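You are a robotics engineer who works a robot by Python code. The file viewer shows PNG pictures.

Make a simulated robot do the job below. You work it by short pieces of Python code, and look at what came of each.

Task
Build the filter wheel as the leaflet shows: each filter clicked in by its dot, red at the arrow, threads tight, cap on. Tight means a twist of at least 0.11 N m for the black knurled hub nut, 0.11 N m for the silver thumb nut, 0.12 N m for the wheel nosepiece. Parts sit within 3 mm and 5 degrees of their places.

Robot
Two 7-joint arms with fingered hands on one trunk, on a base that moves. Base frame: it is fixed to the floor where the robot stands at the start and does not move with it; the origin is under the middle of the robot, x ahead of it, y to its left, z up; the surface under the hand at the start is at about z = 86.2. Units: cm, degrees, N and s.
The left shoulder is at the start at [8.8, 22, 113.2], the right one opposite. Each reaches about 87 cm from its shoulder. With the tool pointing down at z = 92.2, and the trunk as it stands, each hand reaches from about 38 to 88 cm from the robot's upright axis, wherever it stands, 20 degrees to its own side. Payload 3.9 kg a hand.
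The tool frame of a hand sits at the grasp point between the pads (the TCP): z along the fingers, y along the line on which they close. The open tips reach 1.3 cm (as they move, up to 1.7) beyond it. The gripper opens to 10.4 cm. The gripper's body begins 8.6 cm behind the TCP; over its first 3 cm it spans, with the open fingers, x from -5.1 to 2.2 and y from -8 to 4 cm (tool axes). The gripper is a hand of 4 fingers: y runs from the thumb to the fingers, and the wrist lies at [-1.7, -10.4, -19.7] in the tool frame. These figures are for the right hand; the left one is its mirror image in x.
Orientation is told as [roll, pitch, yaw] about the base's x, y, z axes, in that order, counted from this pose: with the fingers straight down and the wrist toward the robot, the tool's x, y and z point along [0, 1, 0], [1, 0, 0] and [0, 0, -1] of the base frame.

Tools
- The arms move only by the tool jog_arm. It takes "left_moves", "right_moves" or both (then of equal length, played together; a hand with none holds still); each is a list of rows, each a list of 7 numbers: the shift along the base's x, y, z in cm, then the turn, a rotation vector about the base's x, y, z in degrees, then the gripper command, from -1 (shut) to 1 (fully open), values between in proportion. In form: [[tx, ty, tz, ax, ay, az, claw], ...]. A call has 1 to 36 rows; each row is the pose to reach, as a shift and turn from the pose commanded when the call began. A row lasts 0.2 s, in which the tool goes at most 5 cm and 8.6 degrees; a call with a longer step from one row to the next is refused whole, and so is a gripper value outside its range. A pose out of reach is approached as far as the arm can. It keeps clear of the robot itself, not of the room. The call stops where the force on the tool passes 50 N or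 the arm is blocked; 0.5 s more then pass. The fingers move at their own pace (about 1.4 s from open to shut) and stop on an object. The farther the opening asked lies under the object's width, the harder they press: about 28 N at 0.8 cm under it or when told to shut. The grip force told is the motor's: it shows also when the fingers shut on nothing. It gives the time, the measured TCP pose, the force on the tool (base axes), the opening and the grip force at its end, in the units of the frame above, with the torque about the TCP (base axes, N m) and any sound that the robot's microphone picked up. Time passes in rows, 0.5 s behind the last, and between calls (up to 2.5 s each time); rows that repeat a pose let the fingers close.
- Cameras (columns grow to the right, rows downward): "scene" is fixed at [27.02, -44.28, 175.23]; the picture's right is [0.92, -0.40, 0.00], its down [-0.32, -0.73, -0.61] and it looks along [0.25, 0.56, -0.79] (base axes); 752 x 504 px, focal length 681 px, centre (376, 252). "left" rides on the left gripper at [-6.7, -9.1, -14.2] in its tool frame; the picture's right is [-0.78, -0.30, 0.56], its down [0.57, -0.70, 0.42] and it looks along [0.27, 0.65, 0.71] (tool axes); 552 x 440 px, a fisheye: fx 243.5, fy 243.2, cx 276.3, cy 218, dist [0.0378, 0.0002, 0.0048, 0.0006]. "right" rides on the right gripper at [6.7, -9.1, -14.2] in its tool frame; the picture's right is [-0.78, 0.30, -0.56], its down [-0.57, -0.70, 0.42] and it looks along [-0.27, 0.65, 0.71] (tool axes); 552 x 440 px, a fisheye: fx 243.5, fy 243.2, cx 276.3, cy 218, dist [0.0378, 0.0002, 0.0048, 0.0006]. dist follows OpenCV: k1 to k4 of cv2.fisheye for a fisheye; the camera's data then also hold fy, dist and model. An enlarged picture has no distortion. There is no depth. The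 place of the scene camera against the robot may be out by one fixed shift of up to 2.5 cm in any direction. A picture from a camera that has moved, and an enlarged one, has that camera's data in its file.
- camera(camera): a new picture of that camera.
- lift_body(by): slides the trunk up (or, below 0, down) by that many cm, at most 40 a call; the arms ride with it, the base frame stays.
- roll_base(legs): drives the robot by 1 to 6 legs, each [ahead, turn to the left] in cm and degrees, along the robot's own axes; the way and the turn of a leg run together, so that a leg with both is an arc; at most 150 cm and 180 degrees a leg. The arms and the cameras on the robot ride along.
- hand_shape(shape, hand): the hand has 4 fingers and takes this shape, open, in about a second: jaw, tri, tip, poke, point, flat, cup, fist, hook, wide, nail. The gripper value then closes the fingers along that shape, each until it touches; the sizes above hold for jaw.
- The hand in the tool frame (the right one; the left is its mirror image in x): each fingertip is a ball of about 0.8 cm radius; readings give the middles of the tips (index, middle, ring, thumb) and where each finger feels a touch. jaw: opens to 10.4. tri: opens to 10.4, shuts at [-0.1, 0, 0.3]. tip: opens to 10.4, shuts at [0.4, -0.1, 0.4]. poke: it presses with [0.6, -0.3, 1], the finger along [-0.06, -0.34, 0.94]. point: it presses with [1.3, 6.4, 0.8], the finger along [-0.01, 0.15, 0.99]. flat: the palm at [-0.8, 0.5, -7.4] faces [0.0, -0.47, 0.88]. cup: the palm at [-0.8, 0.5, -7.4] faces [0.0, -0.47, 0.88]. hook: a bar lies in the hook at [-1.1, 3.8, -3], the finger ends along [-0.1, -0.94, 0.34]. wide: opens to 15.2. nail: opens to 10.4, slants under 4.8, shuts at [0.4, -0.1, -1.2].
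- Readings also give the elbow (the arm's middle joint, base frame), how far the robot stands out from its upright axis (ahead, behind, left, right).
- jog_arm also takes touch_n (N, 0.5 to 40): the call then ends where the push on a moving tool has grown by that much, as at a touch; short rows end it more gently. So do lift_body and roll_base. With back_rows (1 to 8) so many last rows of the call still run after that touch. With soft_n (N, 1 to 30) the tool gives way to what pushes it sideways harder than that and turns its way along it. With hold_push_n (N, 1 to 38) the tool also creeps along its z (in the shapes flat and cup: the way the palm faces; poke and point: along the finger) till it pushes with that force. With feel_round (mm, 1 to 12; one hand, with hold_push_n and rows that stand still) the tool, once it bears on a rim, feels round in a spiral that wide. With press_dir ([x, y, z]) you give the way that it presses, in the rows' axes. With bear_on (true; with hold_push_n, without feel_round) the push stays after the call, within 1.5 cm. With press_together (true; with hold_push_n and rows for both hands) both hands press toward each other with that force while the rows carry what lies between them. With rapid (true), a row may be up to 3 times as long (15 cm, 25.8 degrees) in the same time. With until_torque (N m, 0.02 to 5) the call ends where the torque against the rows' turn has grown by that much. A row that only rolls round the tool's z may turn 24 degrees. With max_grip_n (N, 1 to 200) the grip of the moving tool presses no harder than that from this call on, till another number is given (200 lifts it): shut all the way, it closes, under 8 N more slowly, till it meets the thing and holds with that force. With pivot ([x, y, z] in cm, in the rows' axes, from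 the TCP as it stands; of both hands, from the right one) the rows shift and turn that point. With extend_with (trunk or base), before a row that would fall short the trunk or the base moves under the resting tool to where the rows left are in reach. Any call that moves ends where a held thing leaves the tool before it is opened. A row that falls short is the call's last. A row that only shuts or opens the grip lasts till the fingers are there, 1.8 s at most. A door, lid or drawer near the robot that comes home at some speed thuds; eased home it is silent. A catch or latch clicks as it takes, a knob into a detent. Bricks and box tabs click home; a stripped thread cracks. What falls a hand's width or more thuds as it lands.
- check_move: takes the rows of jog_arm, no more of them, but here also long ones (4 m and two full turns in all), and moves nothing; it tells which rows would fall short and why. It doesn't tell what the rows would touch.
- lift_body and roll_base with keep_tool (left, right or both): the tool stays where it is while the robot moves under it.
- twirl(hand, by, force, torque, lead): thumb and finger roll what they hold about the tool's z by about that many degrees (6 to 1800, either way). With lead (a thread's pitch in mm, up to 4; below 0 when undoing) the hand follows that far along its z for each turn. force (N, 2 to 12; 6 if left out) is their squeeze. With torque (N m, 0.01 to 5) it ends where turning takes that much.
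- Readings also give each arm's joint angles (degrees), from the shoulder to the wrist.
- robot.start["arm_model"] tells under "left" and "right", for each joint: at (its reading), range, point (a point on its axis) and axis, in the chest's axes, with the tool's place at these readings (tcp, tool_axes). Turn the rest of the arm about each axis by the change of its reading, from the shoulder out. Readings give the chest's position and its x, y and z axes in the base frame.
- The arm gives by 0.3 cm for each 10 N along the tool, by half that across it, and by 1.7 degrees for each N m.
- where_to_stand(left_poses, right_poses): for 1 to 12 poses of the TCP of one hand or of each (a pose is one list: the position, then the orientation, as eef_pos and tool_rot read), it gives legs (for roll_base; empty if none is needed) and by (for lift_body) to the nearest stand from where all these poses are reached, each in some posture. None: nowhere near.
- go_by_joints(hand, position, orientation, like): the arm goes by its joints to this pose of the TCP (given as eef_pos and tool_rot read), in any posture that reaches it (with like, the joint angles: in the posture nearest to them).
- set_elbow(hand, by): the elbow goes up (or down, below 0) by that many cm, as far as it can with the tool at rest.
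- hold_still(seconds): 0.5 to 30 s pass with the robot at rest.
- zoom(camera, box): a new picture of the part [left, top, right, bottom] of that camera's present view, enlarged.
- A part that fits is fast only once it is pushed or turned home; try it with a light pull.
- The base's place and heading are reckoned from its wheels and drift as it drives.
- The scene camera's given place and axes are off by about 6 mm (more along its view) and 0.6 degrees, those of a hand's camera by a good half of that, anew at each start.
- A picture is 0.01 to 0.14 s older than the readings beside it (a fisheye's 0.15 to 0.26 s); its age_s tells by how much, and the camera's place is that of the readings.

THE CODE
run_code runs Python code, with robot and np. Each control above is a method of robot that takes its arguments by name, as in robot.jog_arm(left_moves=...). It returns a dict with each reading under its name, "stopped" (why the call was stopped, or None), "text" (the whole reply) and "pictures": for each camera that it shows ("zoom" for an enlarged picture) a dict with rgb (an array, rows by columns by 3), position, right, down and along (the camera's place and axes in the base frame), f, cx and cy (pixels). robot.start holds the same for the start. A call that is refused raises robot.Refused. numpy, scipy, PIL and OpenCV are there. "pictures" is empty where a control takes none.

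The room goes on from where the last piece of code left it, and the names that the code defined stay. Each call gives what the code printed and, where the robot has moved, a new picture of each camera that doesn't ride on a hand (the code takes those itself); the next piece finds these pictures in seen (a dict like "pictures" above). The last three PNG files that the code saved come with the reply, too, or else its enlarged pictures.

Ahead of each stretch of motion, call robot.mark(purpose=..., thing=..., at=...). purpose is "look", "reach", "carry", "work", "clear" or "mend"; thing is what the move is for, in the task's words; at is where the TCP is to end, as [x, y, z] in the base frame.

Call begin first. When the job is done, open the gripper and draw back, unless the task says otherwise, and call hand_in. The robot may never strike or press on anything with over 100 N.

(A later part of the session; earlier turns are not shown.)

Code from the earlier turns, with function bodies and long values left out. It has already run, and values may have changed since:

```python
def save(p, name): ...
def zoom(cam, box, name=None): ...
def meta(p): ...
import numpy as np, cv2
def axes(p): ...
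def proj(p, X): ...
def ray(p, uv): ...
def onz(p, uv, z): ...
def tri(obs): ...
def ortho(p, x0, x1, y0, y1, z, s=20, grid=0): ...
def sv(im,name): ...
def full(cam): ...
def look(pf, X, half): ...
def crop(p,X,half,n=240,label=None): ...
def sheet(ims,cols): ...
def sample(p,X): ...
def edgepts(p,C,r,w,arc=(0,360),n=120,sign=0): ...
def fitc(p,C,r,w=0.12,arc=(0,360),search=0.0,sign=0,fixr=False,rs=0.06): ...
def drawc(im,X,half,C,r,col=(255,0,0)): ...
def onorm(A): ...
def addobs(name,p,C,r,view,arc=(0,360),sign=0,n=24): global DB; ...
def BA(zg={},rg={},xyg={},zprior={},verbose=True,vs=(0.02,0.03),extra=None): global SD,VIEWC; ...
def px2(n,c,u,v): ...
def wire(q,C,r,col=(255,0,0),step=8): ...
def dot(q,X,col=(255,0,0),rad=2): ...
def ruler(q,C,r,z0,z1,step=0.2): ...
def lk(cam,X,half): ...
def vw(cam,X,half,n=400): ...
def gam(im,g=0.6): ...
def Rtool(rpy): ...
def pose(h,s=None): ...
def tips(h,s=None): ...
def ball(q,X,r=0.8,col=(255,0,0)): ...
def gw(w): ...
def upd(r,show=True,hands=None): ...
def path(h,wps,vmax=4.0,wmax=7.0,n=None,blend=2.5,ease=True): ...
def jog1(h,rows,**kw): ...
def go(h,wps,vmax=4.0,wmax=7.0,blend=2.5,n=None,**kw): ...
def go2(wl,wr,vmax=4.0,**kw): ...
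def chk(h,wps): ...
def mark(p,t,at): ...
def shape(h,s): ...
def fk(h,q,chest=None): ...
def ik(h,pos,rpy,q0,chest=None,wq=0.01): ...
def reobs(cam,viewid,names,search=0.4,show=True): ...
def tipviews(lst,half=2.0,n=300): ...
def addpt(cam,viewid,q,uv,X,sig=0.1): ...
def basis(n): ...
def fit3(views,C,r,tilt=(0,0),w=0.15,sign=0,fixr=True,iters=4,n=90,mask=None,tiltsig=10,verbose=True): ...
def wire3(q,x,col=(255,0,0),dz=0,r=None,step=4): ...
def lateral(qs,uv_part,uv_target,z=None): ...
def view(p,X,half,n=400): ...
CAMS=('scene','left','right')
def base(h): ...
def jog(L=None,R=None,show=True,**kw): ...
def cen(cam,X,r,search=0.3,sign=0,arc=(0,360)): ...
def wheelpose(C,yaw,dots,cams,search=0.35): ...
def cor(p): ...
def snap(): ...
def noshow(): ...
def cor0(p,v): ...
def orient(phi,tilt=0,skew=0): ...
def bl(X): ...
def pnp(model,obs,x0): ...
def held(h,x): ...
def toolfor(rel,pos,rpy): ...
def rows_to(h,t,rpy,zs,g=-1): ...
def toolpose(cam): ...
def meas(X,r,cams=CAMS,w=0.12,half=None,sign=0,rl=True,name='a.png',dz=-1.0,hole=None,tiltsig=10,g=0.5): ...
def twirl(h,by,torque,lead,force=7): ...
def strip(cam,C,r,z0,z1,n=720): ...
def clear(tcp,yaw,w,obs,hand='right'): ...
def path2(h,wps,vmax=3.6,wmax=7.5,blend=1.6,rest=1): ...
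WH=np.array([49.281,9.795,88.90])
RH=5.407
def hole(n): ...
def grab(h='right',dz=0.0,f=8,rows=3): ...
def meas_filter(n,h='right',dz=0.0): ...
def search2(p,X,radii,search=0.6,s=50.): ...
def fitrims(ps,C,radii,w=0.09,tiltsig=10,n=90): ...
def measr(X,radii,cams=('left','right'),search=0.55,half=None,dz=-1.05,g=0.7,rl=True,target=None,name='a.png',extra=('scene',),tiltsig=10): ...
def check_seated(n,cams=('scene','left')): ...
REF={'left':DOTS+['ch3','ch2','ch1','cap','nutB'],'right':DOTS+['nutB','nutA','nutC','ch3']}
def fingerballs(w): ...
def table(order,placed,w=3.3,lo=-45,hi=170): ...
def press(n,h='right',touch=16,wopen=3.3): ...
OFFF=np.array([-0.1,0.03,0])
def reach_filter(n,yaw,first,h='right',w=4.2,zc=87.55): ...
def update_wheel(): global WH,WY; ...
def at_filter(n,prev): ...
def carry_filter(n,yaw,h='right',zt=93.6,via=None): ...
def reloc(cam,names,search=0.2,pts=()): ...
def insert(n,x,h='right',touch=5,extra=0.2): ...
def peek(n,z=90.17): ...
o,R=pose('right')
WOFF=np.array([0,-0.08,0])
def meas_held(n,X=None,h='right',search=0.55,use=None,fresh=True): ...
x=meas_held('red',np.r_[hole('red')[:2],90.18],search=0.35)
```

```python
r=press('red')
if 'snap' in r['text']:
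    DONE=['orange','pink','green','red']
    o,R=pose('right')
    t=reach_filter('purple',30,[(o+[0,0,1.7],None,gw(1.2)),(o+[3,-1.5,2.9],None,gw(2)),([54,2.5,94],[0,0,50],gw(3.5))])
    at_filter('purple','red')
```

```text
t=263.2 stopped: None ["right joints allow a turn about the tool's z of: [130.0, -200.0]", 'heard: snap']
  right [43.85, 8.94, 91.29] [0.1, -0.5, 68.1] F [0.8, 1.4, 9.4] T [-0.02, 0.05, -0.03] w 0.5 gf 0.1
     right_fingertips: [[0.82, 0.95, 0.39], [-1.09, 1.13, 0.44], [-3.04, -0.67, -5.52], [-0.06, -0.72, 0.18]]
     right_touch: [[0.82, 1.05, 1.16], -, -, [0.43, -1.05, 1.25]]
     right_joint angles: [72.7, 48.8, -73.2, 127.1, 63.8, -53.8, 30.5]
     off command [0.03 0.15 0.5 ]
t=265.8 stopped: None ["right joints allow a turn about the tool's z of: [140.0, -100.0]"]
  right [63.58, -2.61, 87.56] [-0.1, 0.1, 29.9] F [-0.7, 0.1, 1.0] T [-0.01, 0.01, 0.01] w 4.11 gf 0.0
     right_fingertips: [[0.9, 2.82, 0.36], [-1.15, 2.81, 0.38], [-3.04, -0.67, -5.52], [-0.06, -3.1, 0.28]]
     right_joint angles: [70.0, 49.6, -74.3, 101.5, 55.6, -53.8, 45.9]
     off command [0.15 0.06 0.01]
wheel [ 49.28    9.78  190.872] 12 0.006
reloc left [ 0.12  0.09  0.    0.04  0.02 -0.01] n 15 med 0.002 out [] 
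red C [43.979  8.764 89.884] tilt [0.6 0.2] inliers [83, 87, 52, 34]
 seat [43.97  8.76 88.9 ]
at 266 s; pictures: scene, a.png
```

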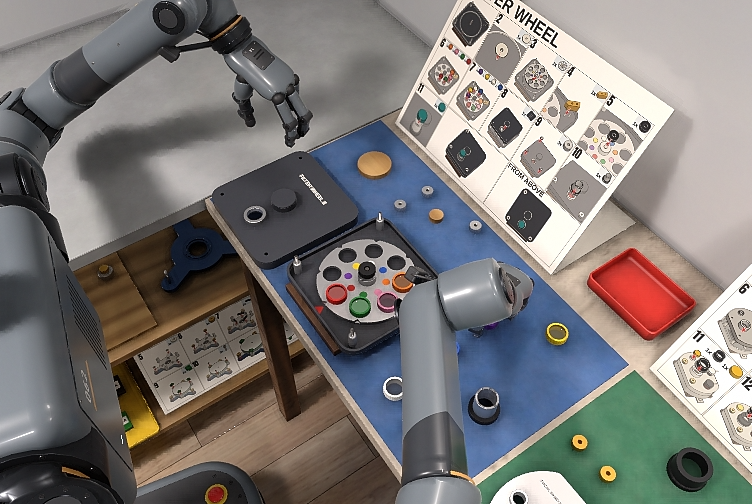

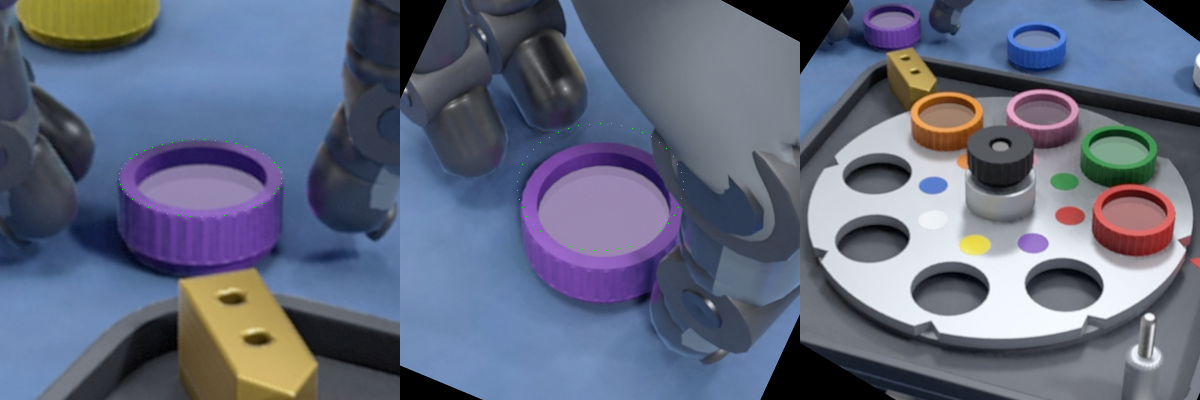

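```python
REF['right']+=['white','blue']
grab(dz=0.05)
carry_filter('purple',23,zt=94.1)
x=meas_held('purple')
```

```text
t=267.7 stopped: None ["right joints allow a turn about the tool's z of: [140.0, -100.0]"]
  right [63.57, -2.62, 87.59] [-0.1, 0.1, 29.9] F [-0.2, -0.1, -0.1] T [0.01, 0.06, -0.02] w 2.41 gf 6.9
     right_mean force: [0.0, -0.09, -0.01]
     right_fingertips: [[0.86, 1.79, 0.41], [-1.11, 1.87, 0.38], [-3.0, -0.64, -6.26], [0.01, -2.23, 0.33]]
     right_touch: [[0.56, 1.28, 0.44], [-0.82, 1.36, 0.45], -, [-0.09, -1.58, 0.29]]
     right_joint angles: [70.0, 49.7, -74.2, 101.6, 55.6, -53.8, 46.0]
     off command [ 0.14  0.05 -0.01]
t=270.6 stopped: None ["right joints allow a turn about the tool's z of: [90.0, -240.0]"]
  right [44.6, 12.68, 90.88] [-0.1, 0.1, 22.9] F [-0.5, 0.1, -0.3] T [0.01, 0.01, 0.01] w 2.24 gf 7.7
     right_fingertips: [[0.86, 1.79, 0.41], [-1.1, 1.79, 0.41], [-3.04, -0.41, -6.44], [0.0, -2.18, 0.33]]
     right_touch: [[0.45, 1.46, 0.4], [-0.8, 1.38, 0.44], -, [-0.09, -1.56, 0.35]]
     right_joint angles: [76.7, 31.8, -79.4, 122.1, 41.3, -82.3, 86.0]
     off command [ 0.   -0.08  0.09]
reloc left [0.17 0.03 0.04 0.01 0.01 0.03] n 10 med 0.002 out [] 
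reloc right [ 0.28 -0.01 -0.12  0.06  0.15  0.05] n 6 med 0.016 out ['pink'] 
scores [(1.63, 0.69), (2.26, 0.78), (1.54, 0.66)]
['scene', 'left', 'right'] [44.75 12.74 90.72] [0.025 0.043 0.055]
C [44.734 12.759 90.695] tilt [ 1.1 -0. ] inliers [31, 58, 48, 57, 25, 23]
seat [44.804 12.814 88.9  ] in tool [0.02 0.15 0.18]
at 271 s; pictures: scene, a.png
```

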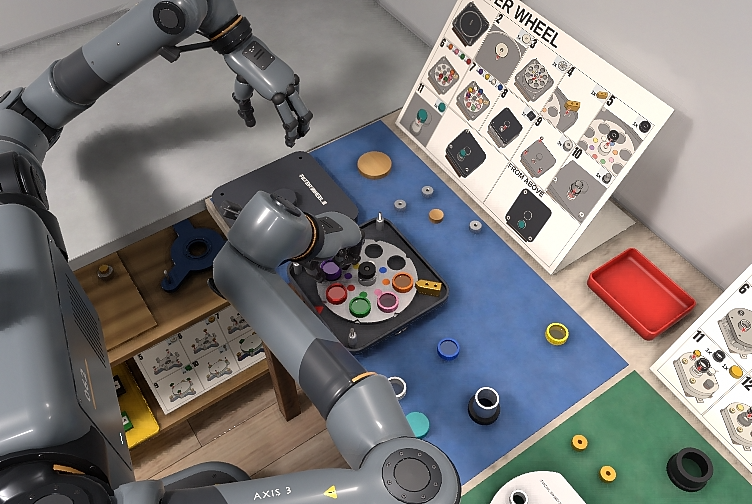

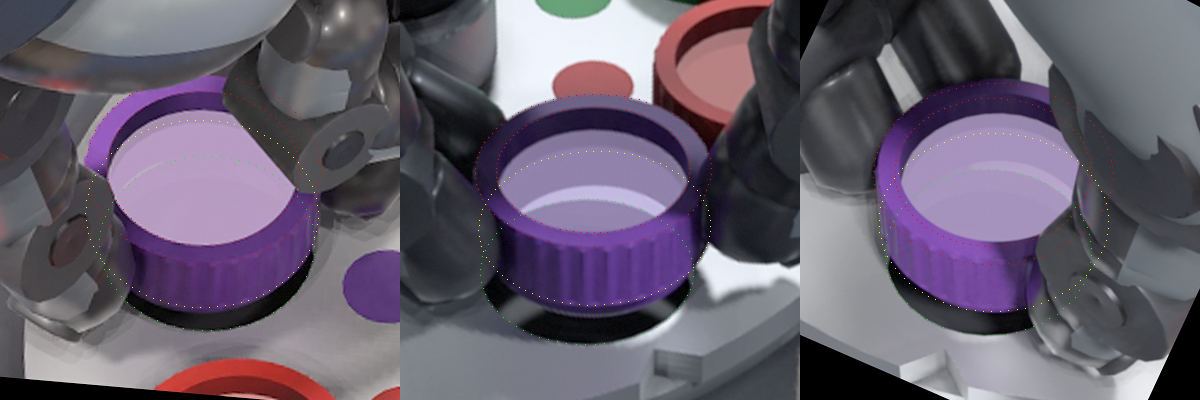

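```python
x[3:5]=0
r=insert('purple',x)
x=meas_held('purple',np.r_[hole('purple')[:2],90.18],search=0.35,use=('scene','left'))
```

```text
shift [0.07 0.06] gap 0.38
t=272.8 stopped: stopped in row 8 (right hand): the force on the tool changed by as much as was asked; the commanded pose now lies on the row's line, as far along as the tool got ["right joints allow a turn about the tool's z of: [90.0, -240.0]", "stopped in row 8 (right hand): the force on the tool changed by as much as was asked; the commanded pose now lies on the row's line, as far along as the tool got"]
  right [44.75, 12.82, 90.37] [-0.1, 0.0, 22.9] F [0.5, -0.3, 0.9] T [0.03, -0.03, -0.02] w 2.23 gf 7.9
     right_fingertips: [[0.86, 1.79, 0.41], [-1.1, 1.79, 0.41], [-3.04, -0.41, -6.44], [0.0, -2.18, 0.33]]
     right_touch: [[0.72, 1.41, 0.63], [-0.75, 1.33, 0.31], -, [-0.12, -1.61, 0.31]]
     right_joint angles: [77.7, 32.1, -80.1, 122.0, 41.8, -81.6, 86.6]
reloc left [0.14 0.09 0.05 0.02 0.02 0.02] n 9 med 0.004 out [] 
reloc right [ 0.05 -0.07 -0.04 -0.07 -0.06  0.08] n 7 med 0.008 out [] 
scores [(1.58, 0.78), (2.3, 0.98), (1.53, 0.73)]
['scene', 'left'] [44.83 12.8  90.24] [0.016 0.016]
C [44.828 12.827 90.246] tilt [ 1.1 -0.3] inliers [28, 64, 48, 70]
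seat [44.804 12.814 88.9  ] in tool [-0.02  0.07  0.12]
at 273 s; pictures: scene, a.png
```

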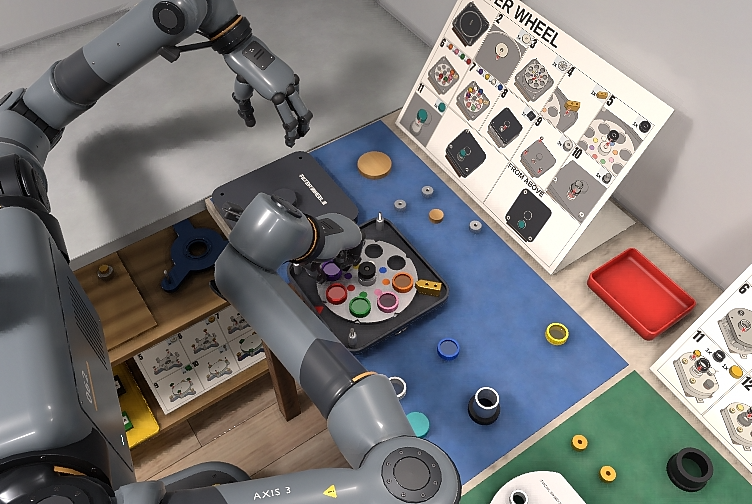

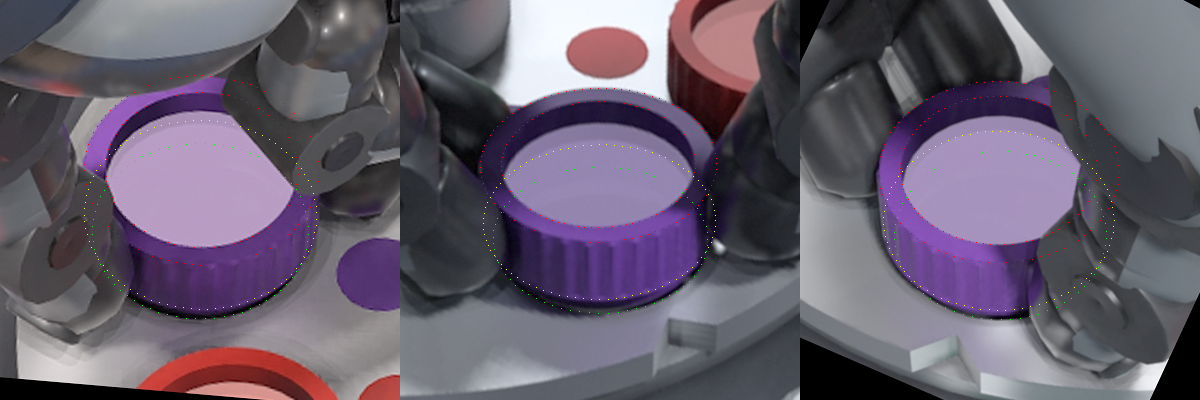

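```python
r=press('purple')
if 'snap' in r['text']:
    DONE=['orange','pink','green','red','purple']
    o,R=pose('right')
    t=reach_filter('yellow',50,[(o+[0,0,1.9],None,gw(1.2)),(o+[3,-2.5,2.9],None,gw(2)),([56,3.5,94],[0,0,35],gw(3.5))])
    at_filter('yellow','purple')
```

```text
t=277.5 stopped: None ["right joints allow a turn about the tool's z of: [90.0, -240.0]", 'heard: snap']
  right [44.78, 12.91, 91.38] [0.0, -0.1, 23.0] F [-1.3, 1.1, 9.6] T [0.01, 0.11, -0.01] w 0.57 gf 0.1
     right_fingertips: [[0.84, 1.12, 0.47], [-1.08, 1.01, 0.47], [-3.0, -0.7, -5.42], [-0.04, -1.19, 0.33]]
     right_touch: [[0.53, 1.11, 1.31], [-1.06, 0.82, 1.31], -, [0.39, -1.61, 1.27]]
     right_joint angles: [78.1, 32.2, -78.7, 122.1, 42.9, -82.1, 85.9]
     off command [-0.06  0.05  0.51]
t=280.8 stopped: None ["right joints allow a turn about the tool's z of: [130.0, -30.0]"]
  right [71.19, -9.08, 87.51] [0.2, 0.1, 50.0] F [0.0, 0.6, 0.3] T [0.0, 0.0, 0.02] w 3.95 gf 0.1
     right_fingertips: [[0.85, 2.9, 0.4], [-1.14, 2.81, 0.42], [-3.0, -0.7, -5.42], [0.04, -2.88, 0.32]]
     right_joint angles: [71.2, 44.8, -67.0, 74.8, 88.5, -50.2, -9.3]
     off command [-0.06 -0.15 -0.04]
wheel [ 49.283   9.779 191.086] 10 0.005
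reloc left [ 0.16  0.09  0.03  0.04  0.02 -0.01] n 13 med 0.002 out [] 
purple C [44.803 12.797 89.887] tilt [ 0.8 -0. ] inliers [83, 75, 70, 55]
 seat [44.8 12.8 88.9]
at 281 s; pictures: scene, a.png
```

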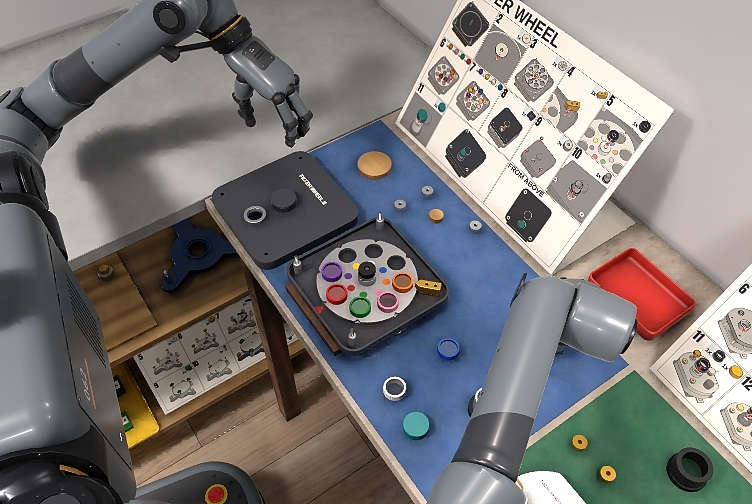

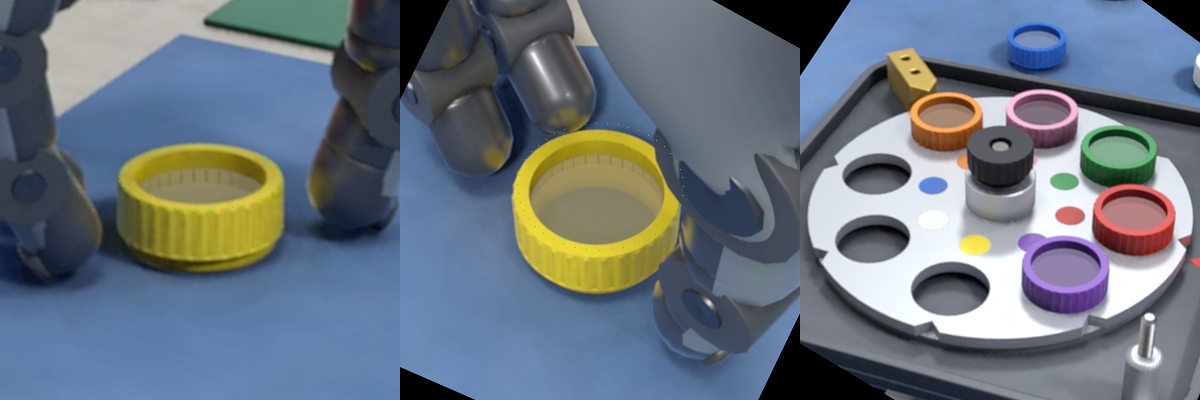

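```python
def carry_filter(n,yaw,h='right',zt=94.1,via=None,out=0.3):
    o,R=pose(h); rpy=[0,0,yaw]; Hn=hole(n); t=np.r_[Hn[:2],88.9+0.3+1.41+0.15]-Rtool(rpy)@OFFF+WOFF
    mark('carry',n+' filter',t-[0,0,0.5])
    dxy=t[:2]-o[:2]; L=np.linalg.norm(dxy); e=dxy/L; rad=(Hn-WH)[:2]/RH
    wps=[(o+[0,0,2.5],),(np.r_[o[:2]+e*min(2.5,L/3),zt],)]+(via or [])+[(np.r_[t[:2]+rad*out,zt],rpy),(t+np.r_[rad*out*0.5,1.2],rpy),(t,rpy)]
    jog1(h,path2(h,wps,vmax=3.4,blend=1.0,rest=1))
REF['right']+=['white','blue']; WOFF=np.array([0,0,0.])
grab(dz=0.08)
carry_filter('yellow',76)
x=meas_held('yellow')
```

```text
t=281.9 stopped: None ["right joints allow a turn about the tool's z of: [130.0, -30.0]"]
  right [71.4, -8.97, 87.55] [0.2, 0.1, 50.0] F [-0.2, 0.5, -0.1] T [0.0, 0.01, -0.01] w 2.43 gf 5.8
     right_mean force: [0.43, -0.04, 0.24]
     right_fingertips: [[0.93, 1.93, 0.39], [-1.16, 1.87, 0.42], [-2.98, -0.71, -5.52], [-0.05, -2.22, 0.29]]
     right_touch: [[0.62, 1.52, 0.34], [-0.74, 1.37, 0.3], -, [0.06, -1.49, 0.31]]
     right_joint angles: [71.3, 44.7, -67.0, 74.6, 88.5, -50.3, -9.3]
     off command [ 0.15 -0.04 -0.08]
t=285.2 stopped: None ["right joints allow a turn about the tool's z of: [160.0, -120.0]"]
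  right [47.96, 15.03, 90.64] [-0.1, -0.1, 76.1] F [0.2, 0.1, -0.6] T [-0.01, 0.0, -0.02] w 2.32 gf 7.8
     right_fingertips: [[0.93, 1.93, 0.39], [-1.16, 1.87, 0.42], [-3.01, -0.41, -6.39], [0.03, -2.12, 0.26]]
     right_touch: [[0.59, 1.53, 0.41], [-0.88, 1.46, 0.46], -, [0.01, -1.43, 0.28]]
     right_joint angles: [76.7, 34.8, -73.5, 108.6, 72.9, -52.3, 15.4]
     off command [-0.03 -0.09 -0.2 ]
reloc left [ 0.15  0.11  0.02  0.04  0.04 -0.01] n 8 med 0.002 out [] 
reloc right [ 0.48 -0.37 -0.29  0.14  0.01 -0.08] n 3 med 0.056 out ['pink', 'green', 'red', 'purple'] 
scores [(0.34, 0.17), (1.68, 0.69), (1.09, 0.55)]
WEAK
['left', 'right'] [47.86 15.14 90.68] [0.304 0.304]
C [47.797 15.186 90.771] tilt [-5.6 -0.8] inliers [17, 16, 28, 34]
seat [48.243 15.086 88.9  ] in tool [ 0.2   0.11 -0.13]
at 285 s; pictures: scene, a.png
```

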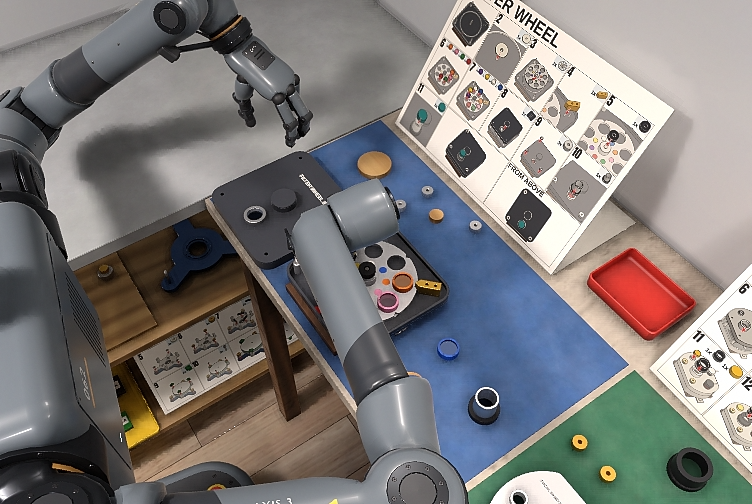

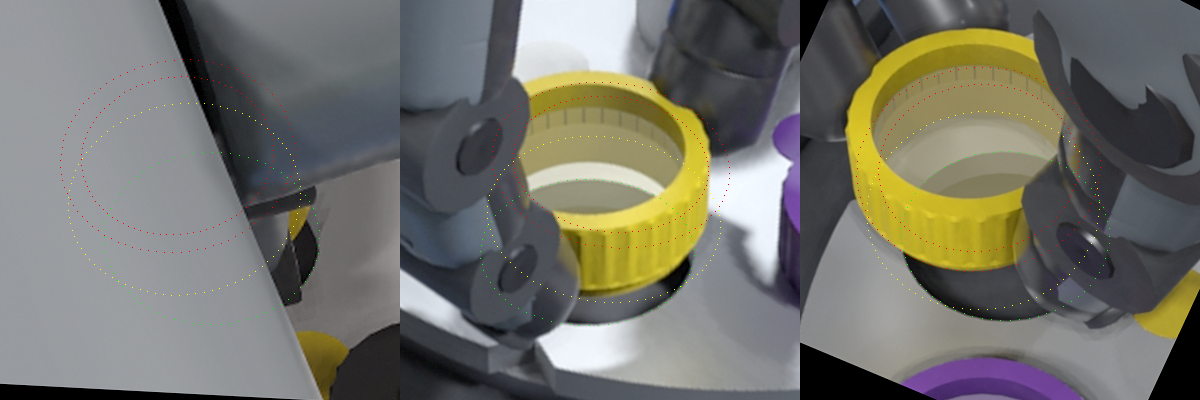

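```python
upd(robot.hold_still(seconds=0.5),hands=['right'])
x=meas_held('yellow')
```

```text
t=285.7 stopped: None []
  right [47.96, 15.04, 90.67] [-0.2, -0.1, 76.0] F [0.3, -0.1, -0.2] T [0.02, -0.01, 0.0] w 2.32 gf 8.2
     right_mean force: [0.3, -0.01, -0.21]
     right_fingertips: [[0.93, 1.93, 0.39], [-1.16, 1.87, 0.42], [-3.01, -0.41, -6.39], [0.03, -2.12, 0.26]]
     right_touch: [[0.58, 1.51, 0.32], [-0.73, 1.49, 0.48], -, [-0.05, -1.45, 0.26]]
     right_joint angles: [76.7, 34.8, -73.5, 108.6, 72.9, -52.3, 15.4]
reloc left [ 0.15  0.1   0.02  0.04  0.03 -0.  ] n 8 med 0.003 out [] 
reloc right [0.11 0.01 0.18 0.02 0.07 0.01] n 12 med 0.004 out ['nutC'] 
scores [(0.34, 0.18), (1.77, 0.71), (2.0, 0.7)]
['left', 'right'] [48.03 15.32 90.66] [0.019 0.019]
C [48.074 15.337 90.626] tilt [-0.1  0.3] inliers [40, 62, 33, 65]
seat [48.243 15.086 88.9  ] in tool [-0.04  0.32  0.04]
at 286 s; pictures: scene, a.png
```

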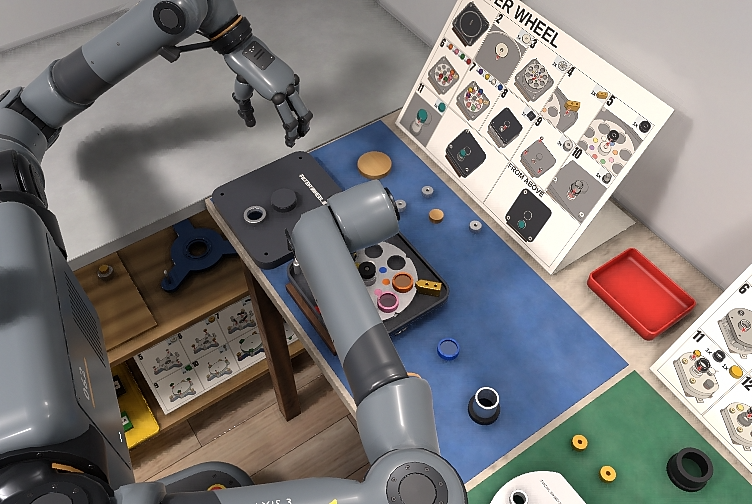

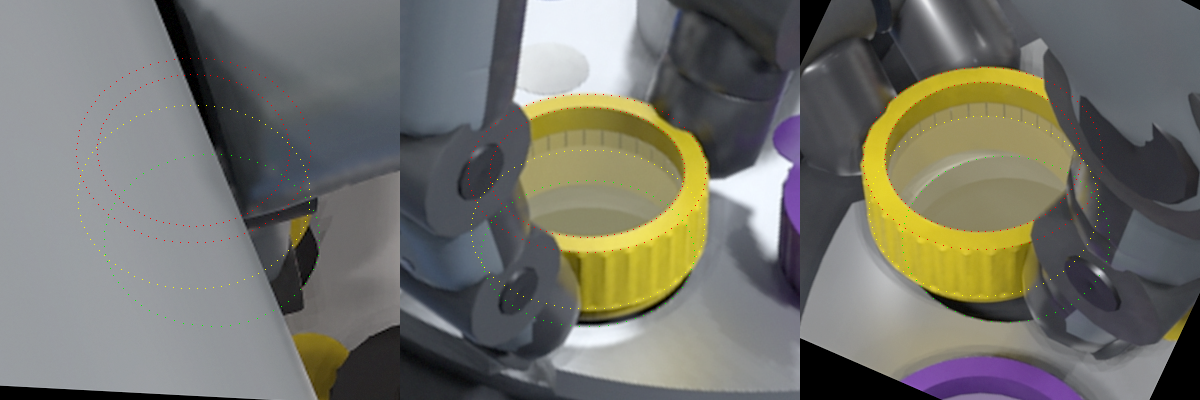

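```python
r=insert('yellow',x)
x=meas_held('yellow',np.r_[hole('yellow')[:2],90.2],search=0.35)
```

```text
shift [ 0.17 -0.25] gap 0.32
t=287.9 stopped: stopped in row 8 (right hand): the force on the tool changed by as much as was asked; the commanded pose now lies on the row's line, as far along as the tool got ["right joints allow a turn about the tool's z of: [160.0, -120.0]", "stopped in row 8 (right hand): the force on the tool changed by as much as was asked; the commanded pose now lies on the row's line, as far along as the tool got"]
  right [48.08, 14.8, 90.45] [-0.2, -0.1, 76.1] F [0.1, -0.3, 1.6] T [-0.04, 0.0, 0.01] w 2.31 gf 7.8
     right_fingertips: [[0.93, 1.93, 0.39], [-1.16, 1.87, 0.42], [-3.01, -0.41, -6.39], [0.03, -2.12, 0.26]]
     right_touch: [[0.62, 1.52, 0.36], [-0.83, 1.53, 0.35], -, [0.08, -1.51, 0.46]]
     right_joint angles: [76.3, 34.8, -73.6, 108.3, 72.7, -52.1, 14.9]
reloc left [ 0.14  0.12  0.07  0.03  0.05 -0.01] n 8 med 0.006 out [] 
reloc right [ 0.17  0.01  0.15  0.2  -0.04 -0.06] n 12 med 0.005 out ['nutC'] 
scores [(0.33, 0.18), (1.76, 0.92), (2.02, 0.95)]
['left', 'right'] [48.25 15.15 90.27] [0.001 0.001]
C [48.271 15.158 90.243] tilt [-0.2  0.3] inliers [36, 61, 36, 65]
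seat [48.243 15.086 88.9  ] in tool [-0.1   0.39  0.21]
at 288 s; pictures: scene, a.png
```

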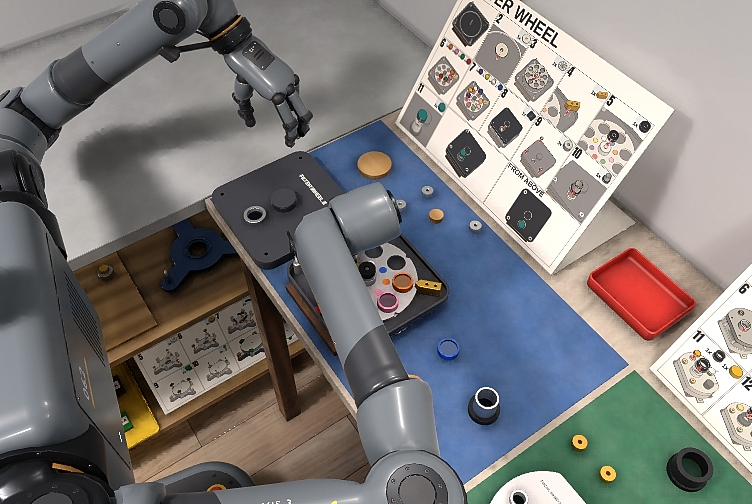

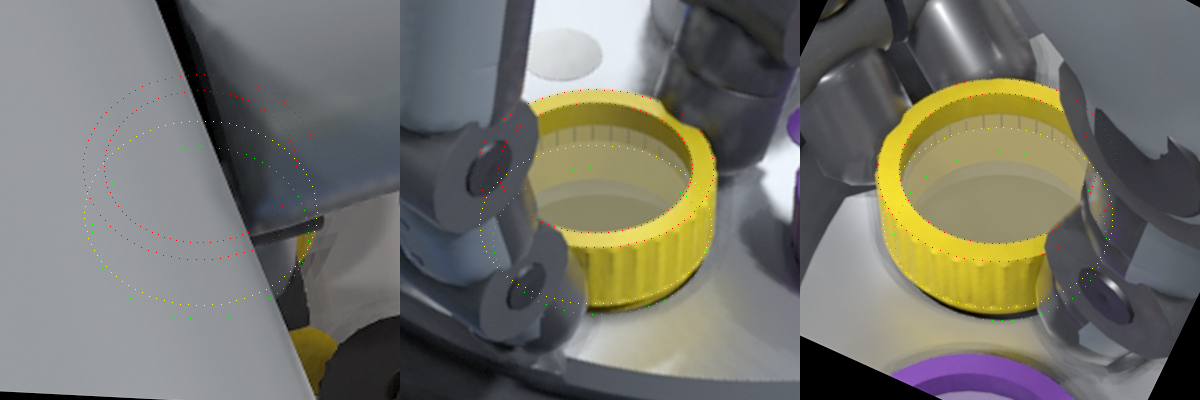

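```python
def press(n,h='right',touch=16,wopen=3.2,nudge=None):
    o,R=pose(h); nd=np.zeros(3) if nudge is None else np.r_[nudge,-0.08]; d=R@np.array([0,0.1,0])+[0,0,1.5]+np.r_[nd[:2],0]
    mark('work',n+' filter',o+d-[0,0,0.5])
    rows=([] if nudge is None else [np.r_[nd,0,0,0,-1]])+[np.r_[nd,0,0,0,gw(wopen)],np.r_[nd[:2],0.7,0,0,0,gw(wopen)],np.r_[d,0,0,0,gw(wopen-0.3)],np.r_[d,0,0,0,gw(0.6)]]
    jog1(h,rows,max_grip_n=8,show=False)
    return jog1(h,[[0,0,-z,0,0,0,gw(0.6)] for z in np.arange(0.2,1.01,0.16)],touch_n=touch)
def path2(h,wps,vmax=3.6,wmax=7.5,blend=1.6,rest=1):
    rows=path(h,wps,vmax,wmax,blend=blend)
    if rest:
        d=rows[-1]-rows[-2]; last=rows[-1].copy(); d[6]=0
        rows=np.r_[rows[:-1],[last-0.35*d],[last-0.08*d],[last]]
    return rows
r=press('yellow',nudge=(-0.02,-0.07))
if 'snap' in r['text']:
    DONE=['orange','pink','green','red','purple','yellow']
    o,R=pose('right')
    t=reach_filter('white',84,[(o+[0,0.2,2.2],None,gw(1.2)),(o+[-0.3,-3,3.0],None,gw(2)),([46.8,1,94.3],[0,0,80],gw(3.5))])
    at_filter('white','yellow')
```

```text
t=293.4 stopped: None ["right joints allow a turn about the tool's z of: [160.0, -120.0]", 'heard: snap']
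  right [48.21, 14.83, 91.29] [-0.2, -0.2, 76.0] F [0.8, -0.8, 10.2] T [-0.2, 0.08, 0.05] w 0.57 gf 0.0
     right_fingertips: [[0.8, 1.04, 0.41], [-1.11, 1.06, 0.42], [-2.96, -0.66, -5.4], [0.04, -1.23, 0.32]]
     right_touch: [-, -, -, [0.24, -1.49, 1.31]]
     right_joint angles: [76.9, 34.9, -72.7, 108.3, 73.6, -52.9, 14.7]
     off command [0.13 0.   0.34]
t=295.9 stopped: None ["right joints allow a turn about the tool's z of: [160.0, -180.0]"]
  right [46.12, -7.38, 87.48] [0.1, 0.0, 83.9] F [-0.5, 0.0, 2.0] T [0.02, -0.02, -0.01] w 4.2 gf 0.1
     right_fingertips: [[0.9, 2.87, 0.4], [-1.15, 2.84, 0.45], [-2.96, -0.66, -5.4], [0.06, -2.85, 0.3]]
     right_touch: [-, [-1.13, 2.74, 1.29], -, -]
     right_joint angles: [59.2, 72.2, -63.9, 127.5, 96.0, -49.3, -21.7]
     off command [ 0.16  0.03 -0.07]
wheel [ 49.284   9.783 191.188] 9 0.005
reloc left [0.   0.19 0.06 0.07 0.08 0.06] n 11 med 0.003 out [] 
yellow C [48.241 15.094 89.891] tilt [0.9 0.1] inliers [85, 88, 69, 60]
 seat [48.24 15.09 88.9 ]
at 296 s; pictures: scene, a.png
```

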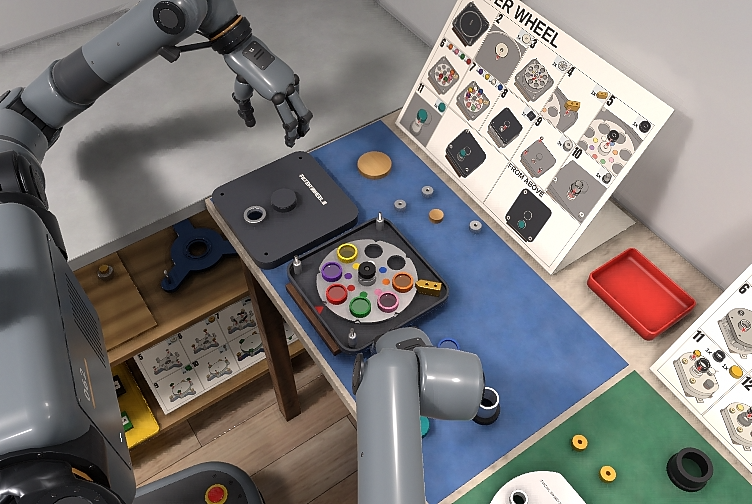

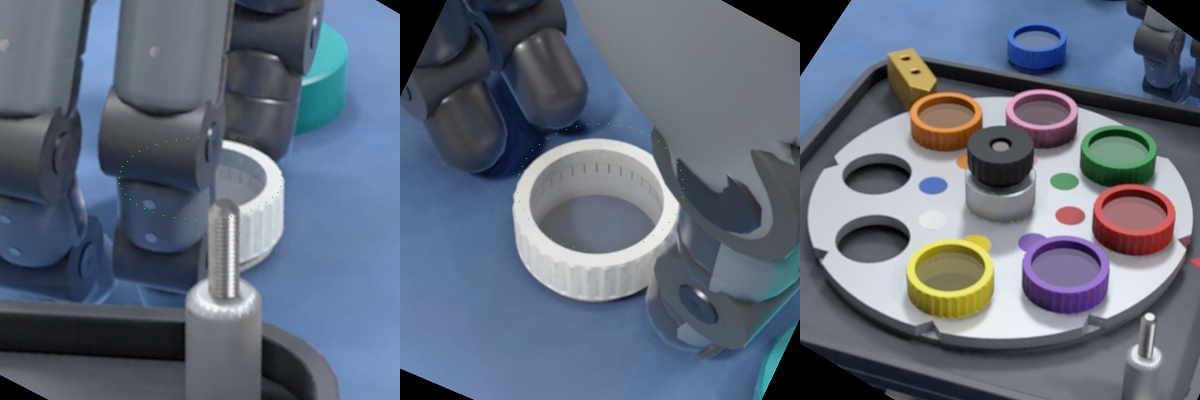

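```python
REF['right']+=['blue']; WOFF=np.array([0.03,-0.1,0.])
grab(dz=0.15)
carry_filter('white',95,out=0.1)
x=meas_held('white')
```

```text
t=297.0 stopped: None ["right joints allow a turn about the tool's z of: [160.0, -180.0]"]
  right [46.04, -7.4, 87.64] [0.1, 0.0, 83.8] F [0.3, 0.5, -0.1] T [-0.01, 0.02, -0.03] w 2.52 gf 5.9
     right_mean force: [-0.28, 0.13, 0.02]
     right_fingertips: [[0.94, 2.08, 0.46], [-1.09, 1.82, 0.42], [-2.96, -0.66, -5.4], [0.02, -2.33, 0.35]]
     right_touch: [[0.46, 1.37, 0.41], [-0.78, 1.33, 0.42], -, [0.08, -1.71, 0.27]]
     right_joint angles: [59.3, 72.3, -63.8, 127.6, 96.0, -49.5, -21.5]
     off command [ 0.08  0.01 -0.06]
t=300.1 stopped: None ["right joints allow a turn about the tool's z of: [180.0, -70.0]"]
  right [52.31, 14.04, 90.71] [0.0, 0.0, 95.2] F [1.0, 0.3, -0.6] T [0.01, -0.01, 0.0] w 2.44 gf 8.2
     right_fingertips: [[0.94, 2.08, 0.46], [-1.13, 1.83, 0.43], [-3.01, -0.5, -6.44], [0.04, -2.18, 0.3]]
     right_touch: [[0.61, 1.49, 0.38], [-0.83, 1.36, 0.35], -, [0.1, -1.45, 0.3]]
     right_joint angles: [77.9, 29.9, -67.9, 91.1, 96.7, -58.2, -24.0]
     off command [ 0.16 -0.09 -0.11]
reloc left [0.12 0.19 0.08 0.05 0.07 0.11] n 9 med 0.003 out [] 
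reloc right [ 0.03 -0.08  0.17  0.05  0.06  0.04] n 15 med 0.005 out ['nutC'] 
scores [(0.18, 0.14), (1.23, 0.53), (2.23, 0.7)]
WEAK
['right', 'left'] [52.24 14.29 90.56] [0.027 0.027]
C [52.251 14.278 90.563] tilt [ 0.4 -0.3] inliers [37, 67, 28, 33]
seat [52.293 14.276 88.9  ] in tool [0.04 0.24 0.15]
at 300 s; pictures: scene, a.png
```

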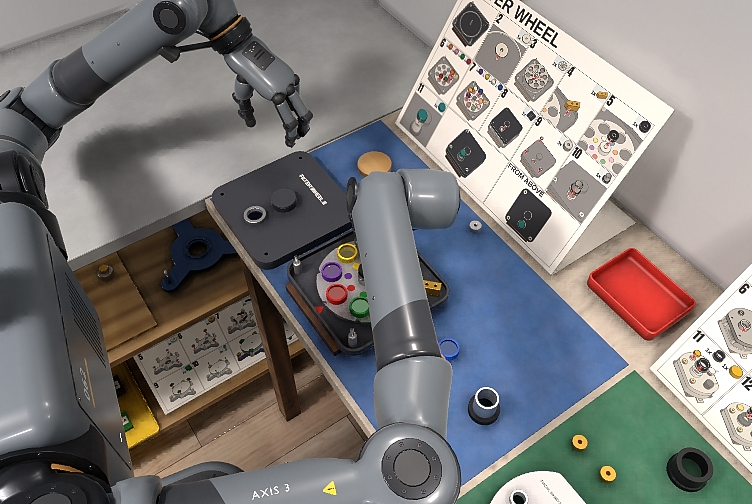

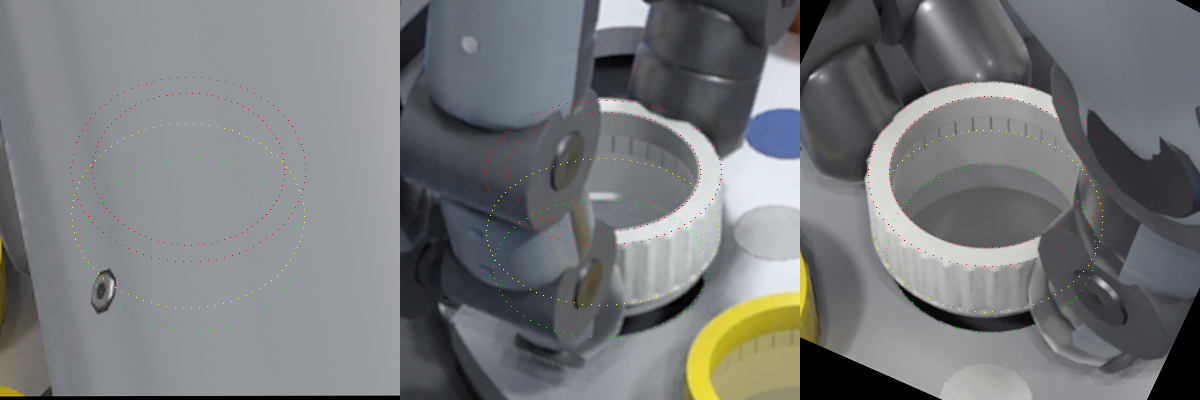

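```python
r=insert('white',x)
x=meas_held('white',np.r_[hole('white')[:2],90.2],search=0.35,use=('left','right'))
```

```text
shift [ 0.05 -0.01] gap 0.25
t=302.3 stopped: stopped in row 8 (right hand): the force on the tool changed by as much as was asked; the commanded pose now lies on the row's line, as far along as the tool got ["right joints allow a turn about the tool's z of: [180.0, -70.0]", "stopped in row 8 (right hand): the force on the tool changed by as much as was asked; the commanded pose now lies on the row's line, as far along as the tool got"]
  right [52.22, 14.21, 90.47] [0.0, 0.0, 95.2] F [-0.1, 0.9, 1.0] T [-0.04, 0.03, -0.02] w 2.49 gf 8.2
     right_fingertips: [[0.94, 2.08, 0.46], [-1.13, 1.83, 0.43], [-3.01, -0.5, -6.44], [0.04, -2.18, 0.3]]
     right_touch: [[0.6, 1.56, 0.4], [-0.78, 1.23, 0.44], -, [0.07, -1.63, 0.42]]
     right_joint angles: [77.6, 29.5, -68.1, 90.8, 96.4, -58.1, -24.2]
reloc left [0.06 0.22 0.06 0.04 0.03 0.12] n 9 med 0.004 out [] 
reloc right [ 0.02  0.03  0.26  0.03  0.1  -0.01] n 14 med 0.005 out ['nutC', 'green'] 
scores [(0.19, 0.13), (1.34, 0.69), (2.26, 0.92)]
['left', 'right'] [52.28 14.36 90.28] [0.02 0.02]
C [52.322 14.363 90.251] tilt [ 0.2 -0.3] inliers [15, 47, 38, 66]
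seat [52.293 14.276 88.9  ] in tool [-0.12  0.14  0.22]
at 302 s; pictures: scene, a.png
```

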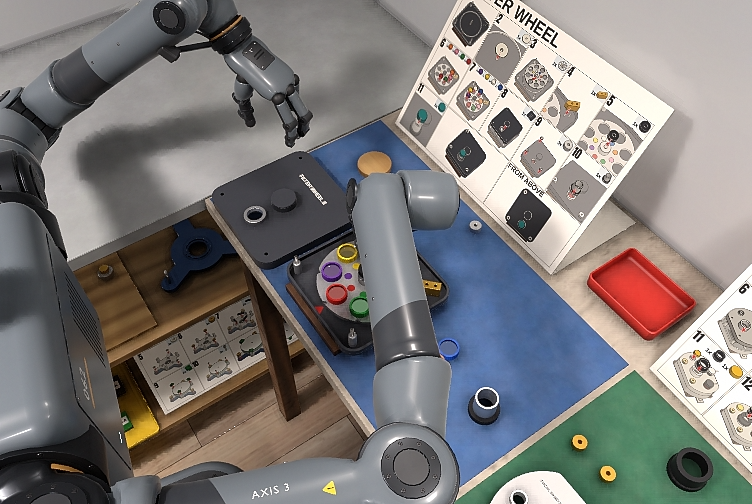

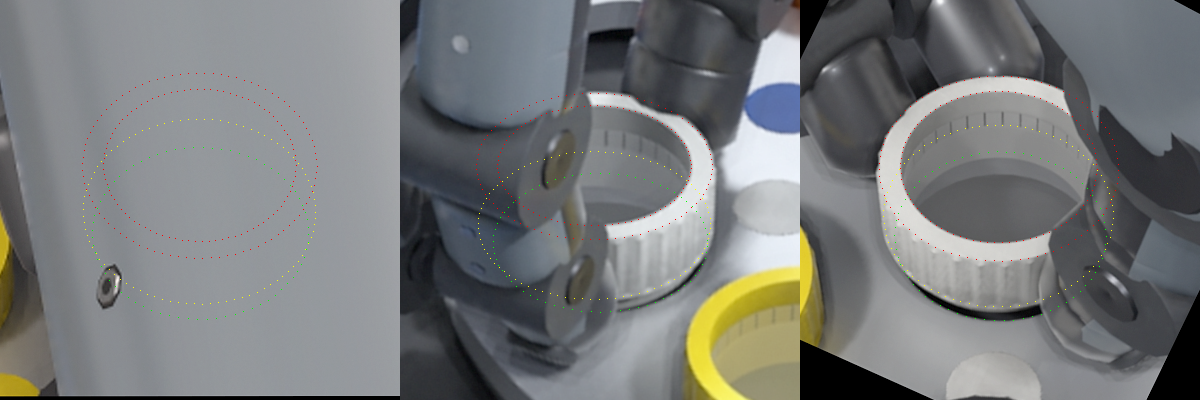

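```python
r=press('white',nudge=(-0.03,-0.09))
if 'snap' in r['text']:
    DONE=['orange','pink','green','red','purple','yellow','white']
    o,R=pose('right')
    t=reach_filter('blue',32,[(o+[0,0,2.2],None,gw(1.2)),(o+[1,-3,3.0],[0,0,85],gw(2))])
    at_filter('blue','white')
```

```text
t=307.3 stopped: None ["right joints allow a turn about the tool's z of: [180.0, -70.0]", 'heard: snap']
  right [52.15, 14.25, 91.41] [-0.2, 0.1, 95.2] F [-1.2, -2.2, 9.4] T [-0.18, 0.05, -0.02] w 0.69 gf 0.1
     right_fingertips: [[0.8, 1.08, 0.42], [-1.12, 1.09, 0.32], [-2.99, -0.72, -5.32], [0.04, -1.22, 0.27]]
     right_touch: [-, -, -, [0.3, -1.5, 1.29]]
     right_joint angles: [78.0, 29.8, -67.3, 91.2, 96.5, -58.9, -23.7]
     off command [-0.03  0.03  0.44]
t=310.3 stopped: None ["right joints allow a turn about the tool's z of: [130.0, -200.0]"]
  right [55.71, -4.93, 87.59] [-0.1, 0.2, 32.0] F [0.2, 0.0, 0.3] T [-0.04, 0.02, 0.02] w 4.18 gf 0.0
     right_fingertips: [[0.83, 2.9, 0.42], [-1.09, 2.89, 0.35], [-2.99, -0.72, -5.32], [-0.07, -2.88, 0.33]]
     right_touch: [[1.39, 3.07, 1.35], -, -, -]
     right_joint angles: [63.7, 60.8, -73.8, 120.3, 48.8, -54.8, 52.2]
     off command [ 0.07 -0.06  0.04]
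wheel [ 49.285   9.787 191.236] 8 0.005
reloc left [0.02 0.21 0.07 0.02 0.05 0.12] n 8 med 0.003 out [] 
white C [52.295 14.281 89.904] tilt [0.5 0.3] inliers [90, 90, 83, 37]
 seat [52.29 14.28 88.9 ]
at 310 s; pictures: scene, a.png
```

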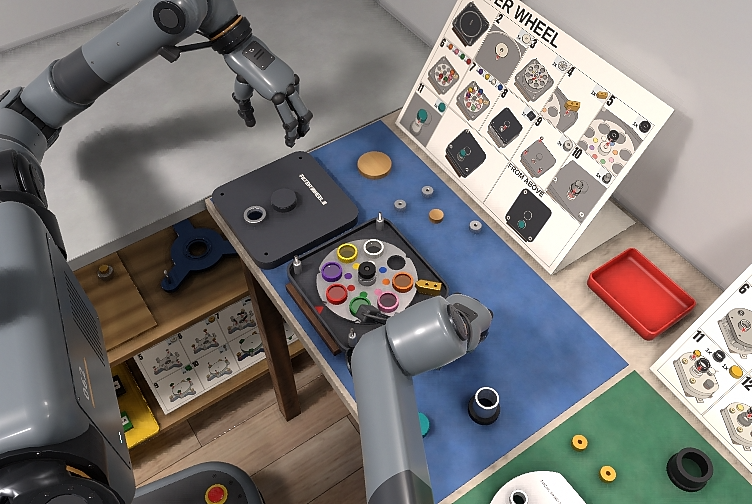

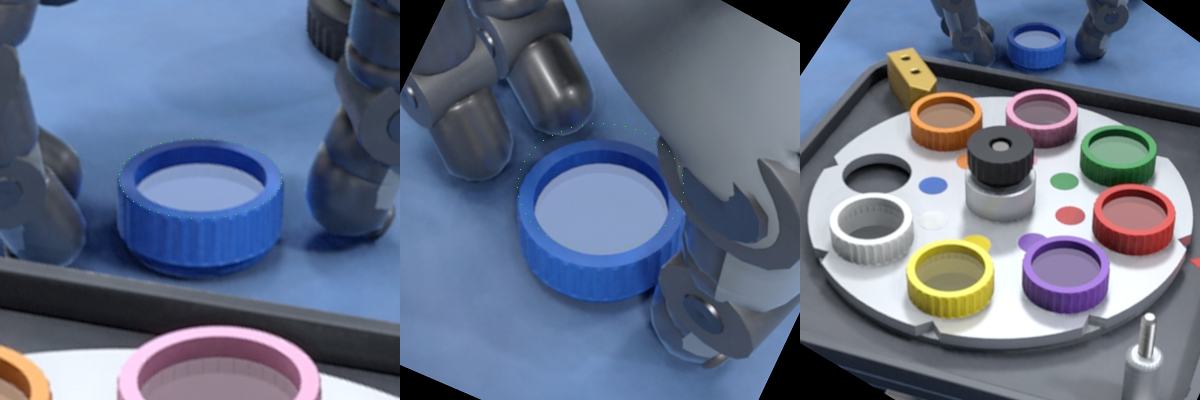

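```python
REF['left']=REF['left']+['yellow','purple','red','green']; WOFF=np.array([0.0,-0.12,0.])
grab(dz=0.08)
carry_filter('blue',39,out=0.3,zt=93.6)
x=meas_held('blue')
```

```text
t=311.4 stopped: None ["right joints allow a turn about the tool's z of: [130.0, -200.0]"]
  right [55.77, -4.86, 87.56] [-0.1, 0.3, 32.0] F [0.1, 0.0, 1.7] T [0.04, 0.06, -0.01] w 2.47 gf 6.2
     right_mean force: [-0.65, -0.37, 1.26]
     right_fingertips: [[0.89, 2.15, 0.41], [-1.04, 1.98, 0.42], [-2.99, -0.72, -5.32], [0.04, -2.32, 0.32]]
     right_touch: [[0.54, 1.47, 0.38], [-0.76, 1.41, 0.38], -, [0.1, -1.98, 0.64]]
     right_joint angles: [63.8, 60.8, -73.7, 120.3, 49.1, -54.9, 52.1]
     off command [ 0.13  0.01 -0.07]
t=314.0 stopped: None ["right joints allow a turn about the tool's z of: [140.0, -120.0]"]
  right [54.45, 10.64, 90.64] [0.1, -0.2, 38.9] F [-0.2, -0.8, -0.6] T [-0.05, -0.02, 0.01] w 2.45 gf 7.9
     right_fingertips: [[0.84, 1.97, 0.44], [-1.1, 1.9, 0.39], [-3.0, -0.51, -6.41], [0.07, -2.1, 0.28]]
     right_touch: [[0.55, 1.48, 0.49], [-0.8, 1.44, 0.41], -, [-0.15, -1.52, 0.36]]
     right_joint angles: [75.2, 37.3, -75.6, 108.5, 50.9, -61.7, 55.4]
     off command [ 0.08 -0.13 -0.19]
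reloc left [0.05 0.22 0.03 0.04 0.04 0.1 ] n 12 med 0.003 out [] 
reloc right [ 0.08 -0.2   0.09  0.05  0.06  0.05] n 18 med 0.004 out [] 
scores [(1.12, 0.58), (2.55, 0.91), (1.94, 0.7)]
['left', 'right'] [54.59 10.94 90.7 ] [0.004 0.004]
C [54.627 10.914 90.651] tilt [-0.2 -0.3] inliers [51, 76, 56, 55]
seat [54.588 10.841 88.9  ] in tool [ 0.1   0.31 -0.01]
at 314 s; pictures: scene, a.png
```

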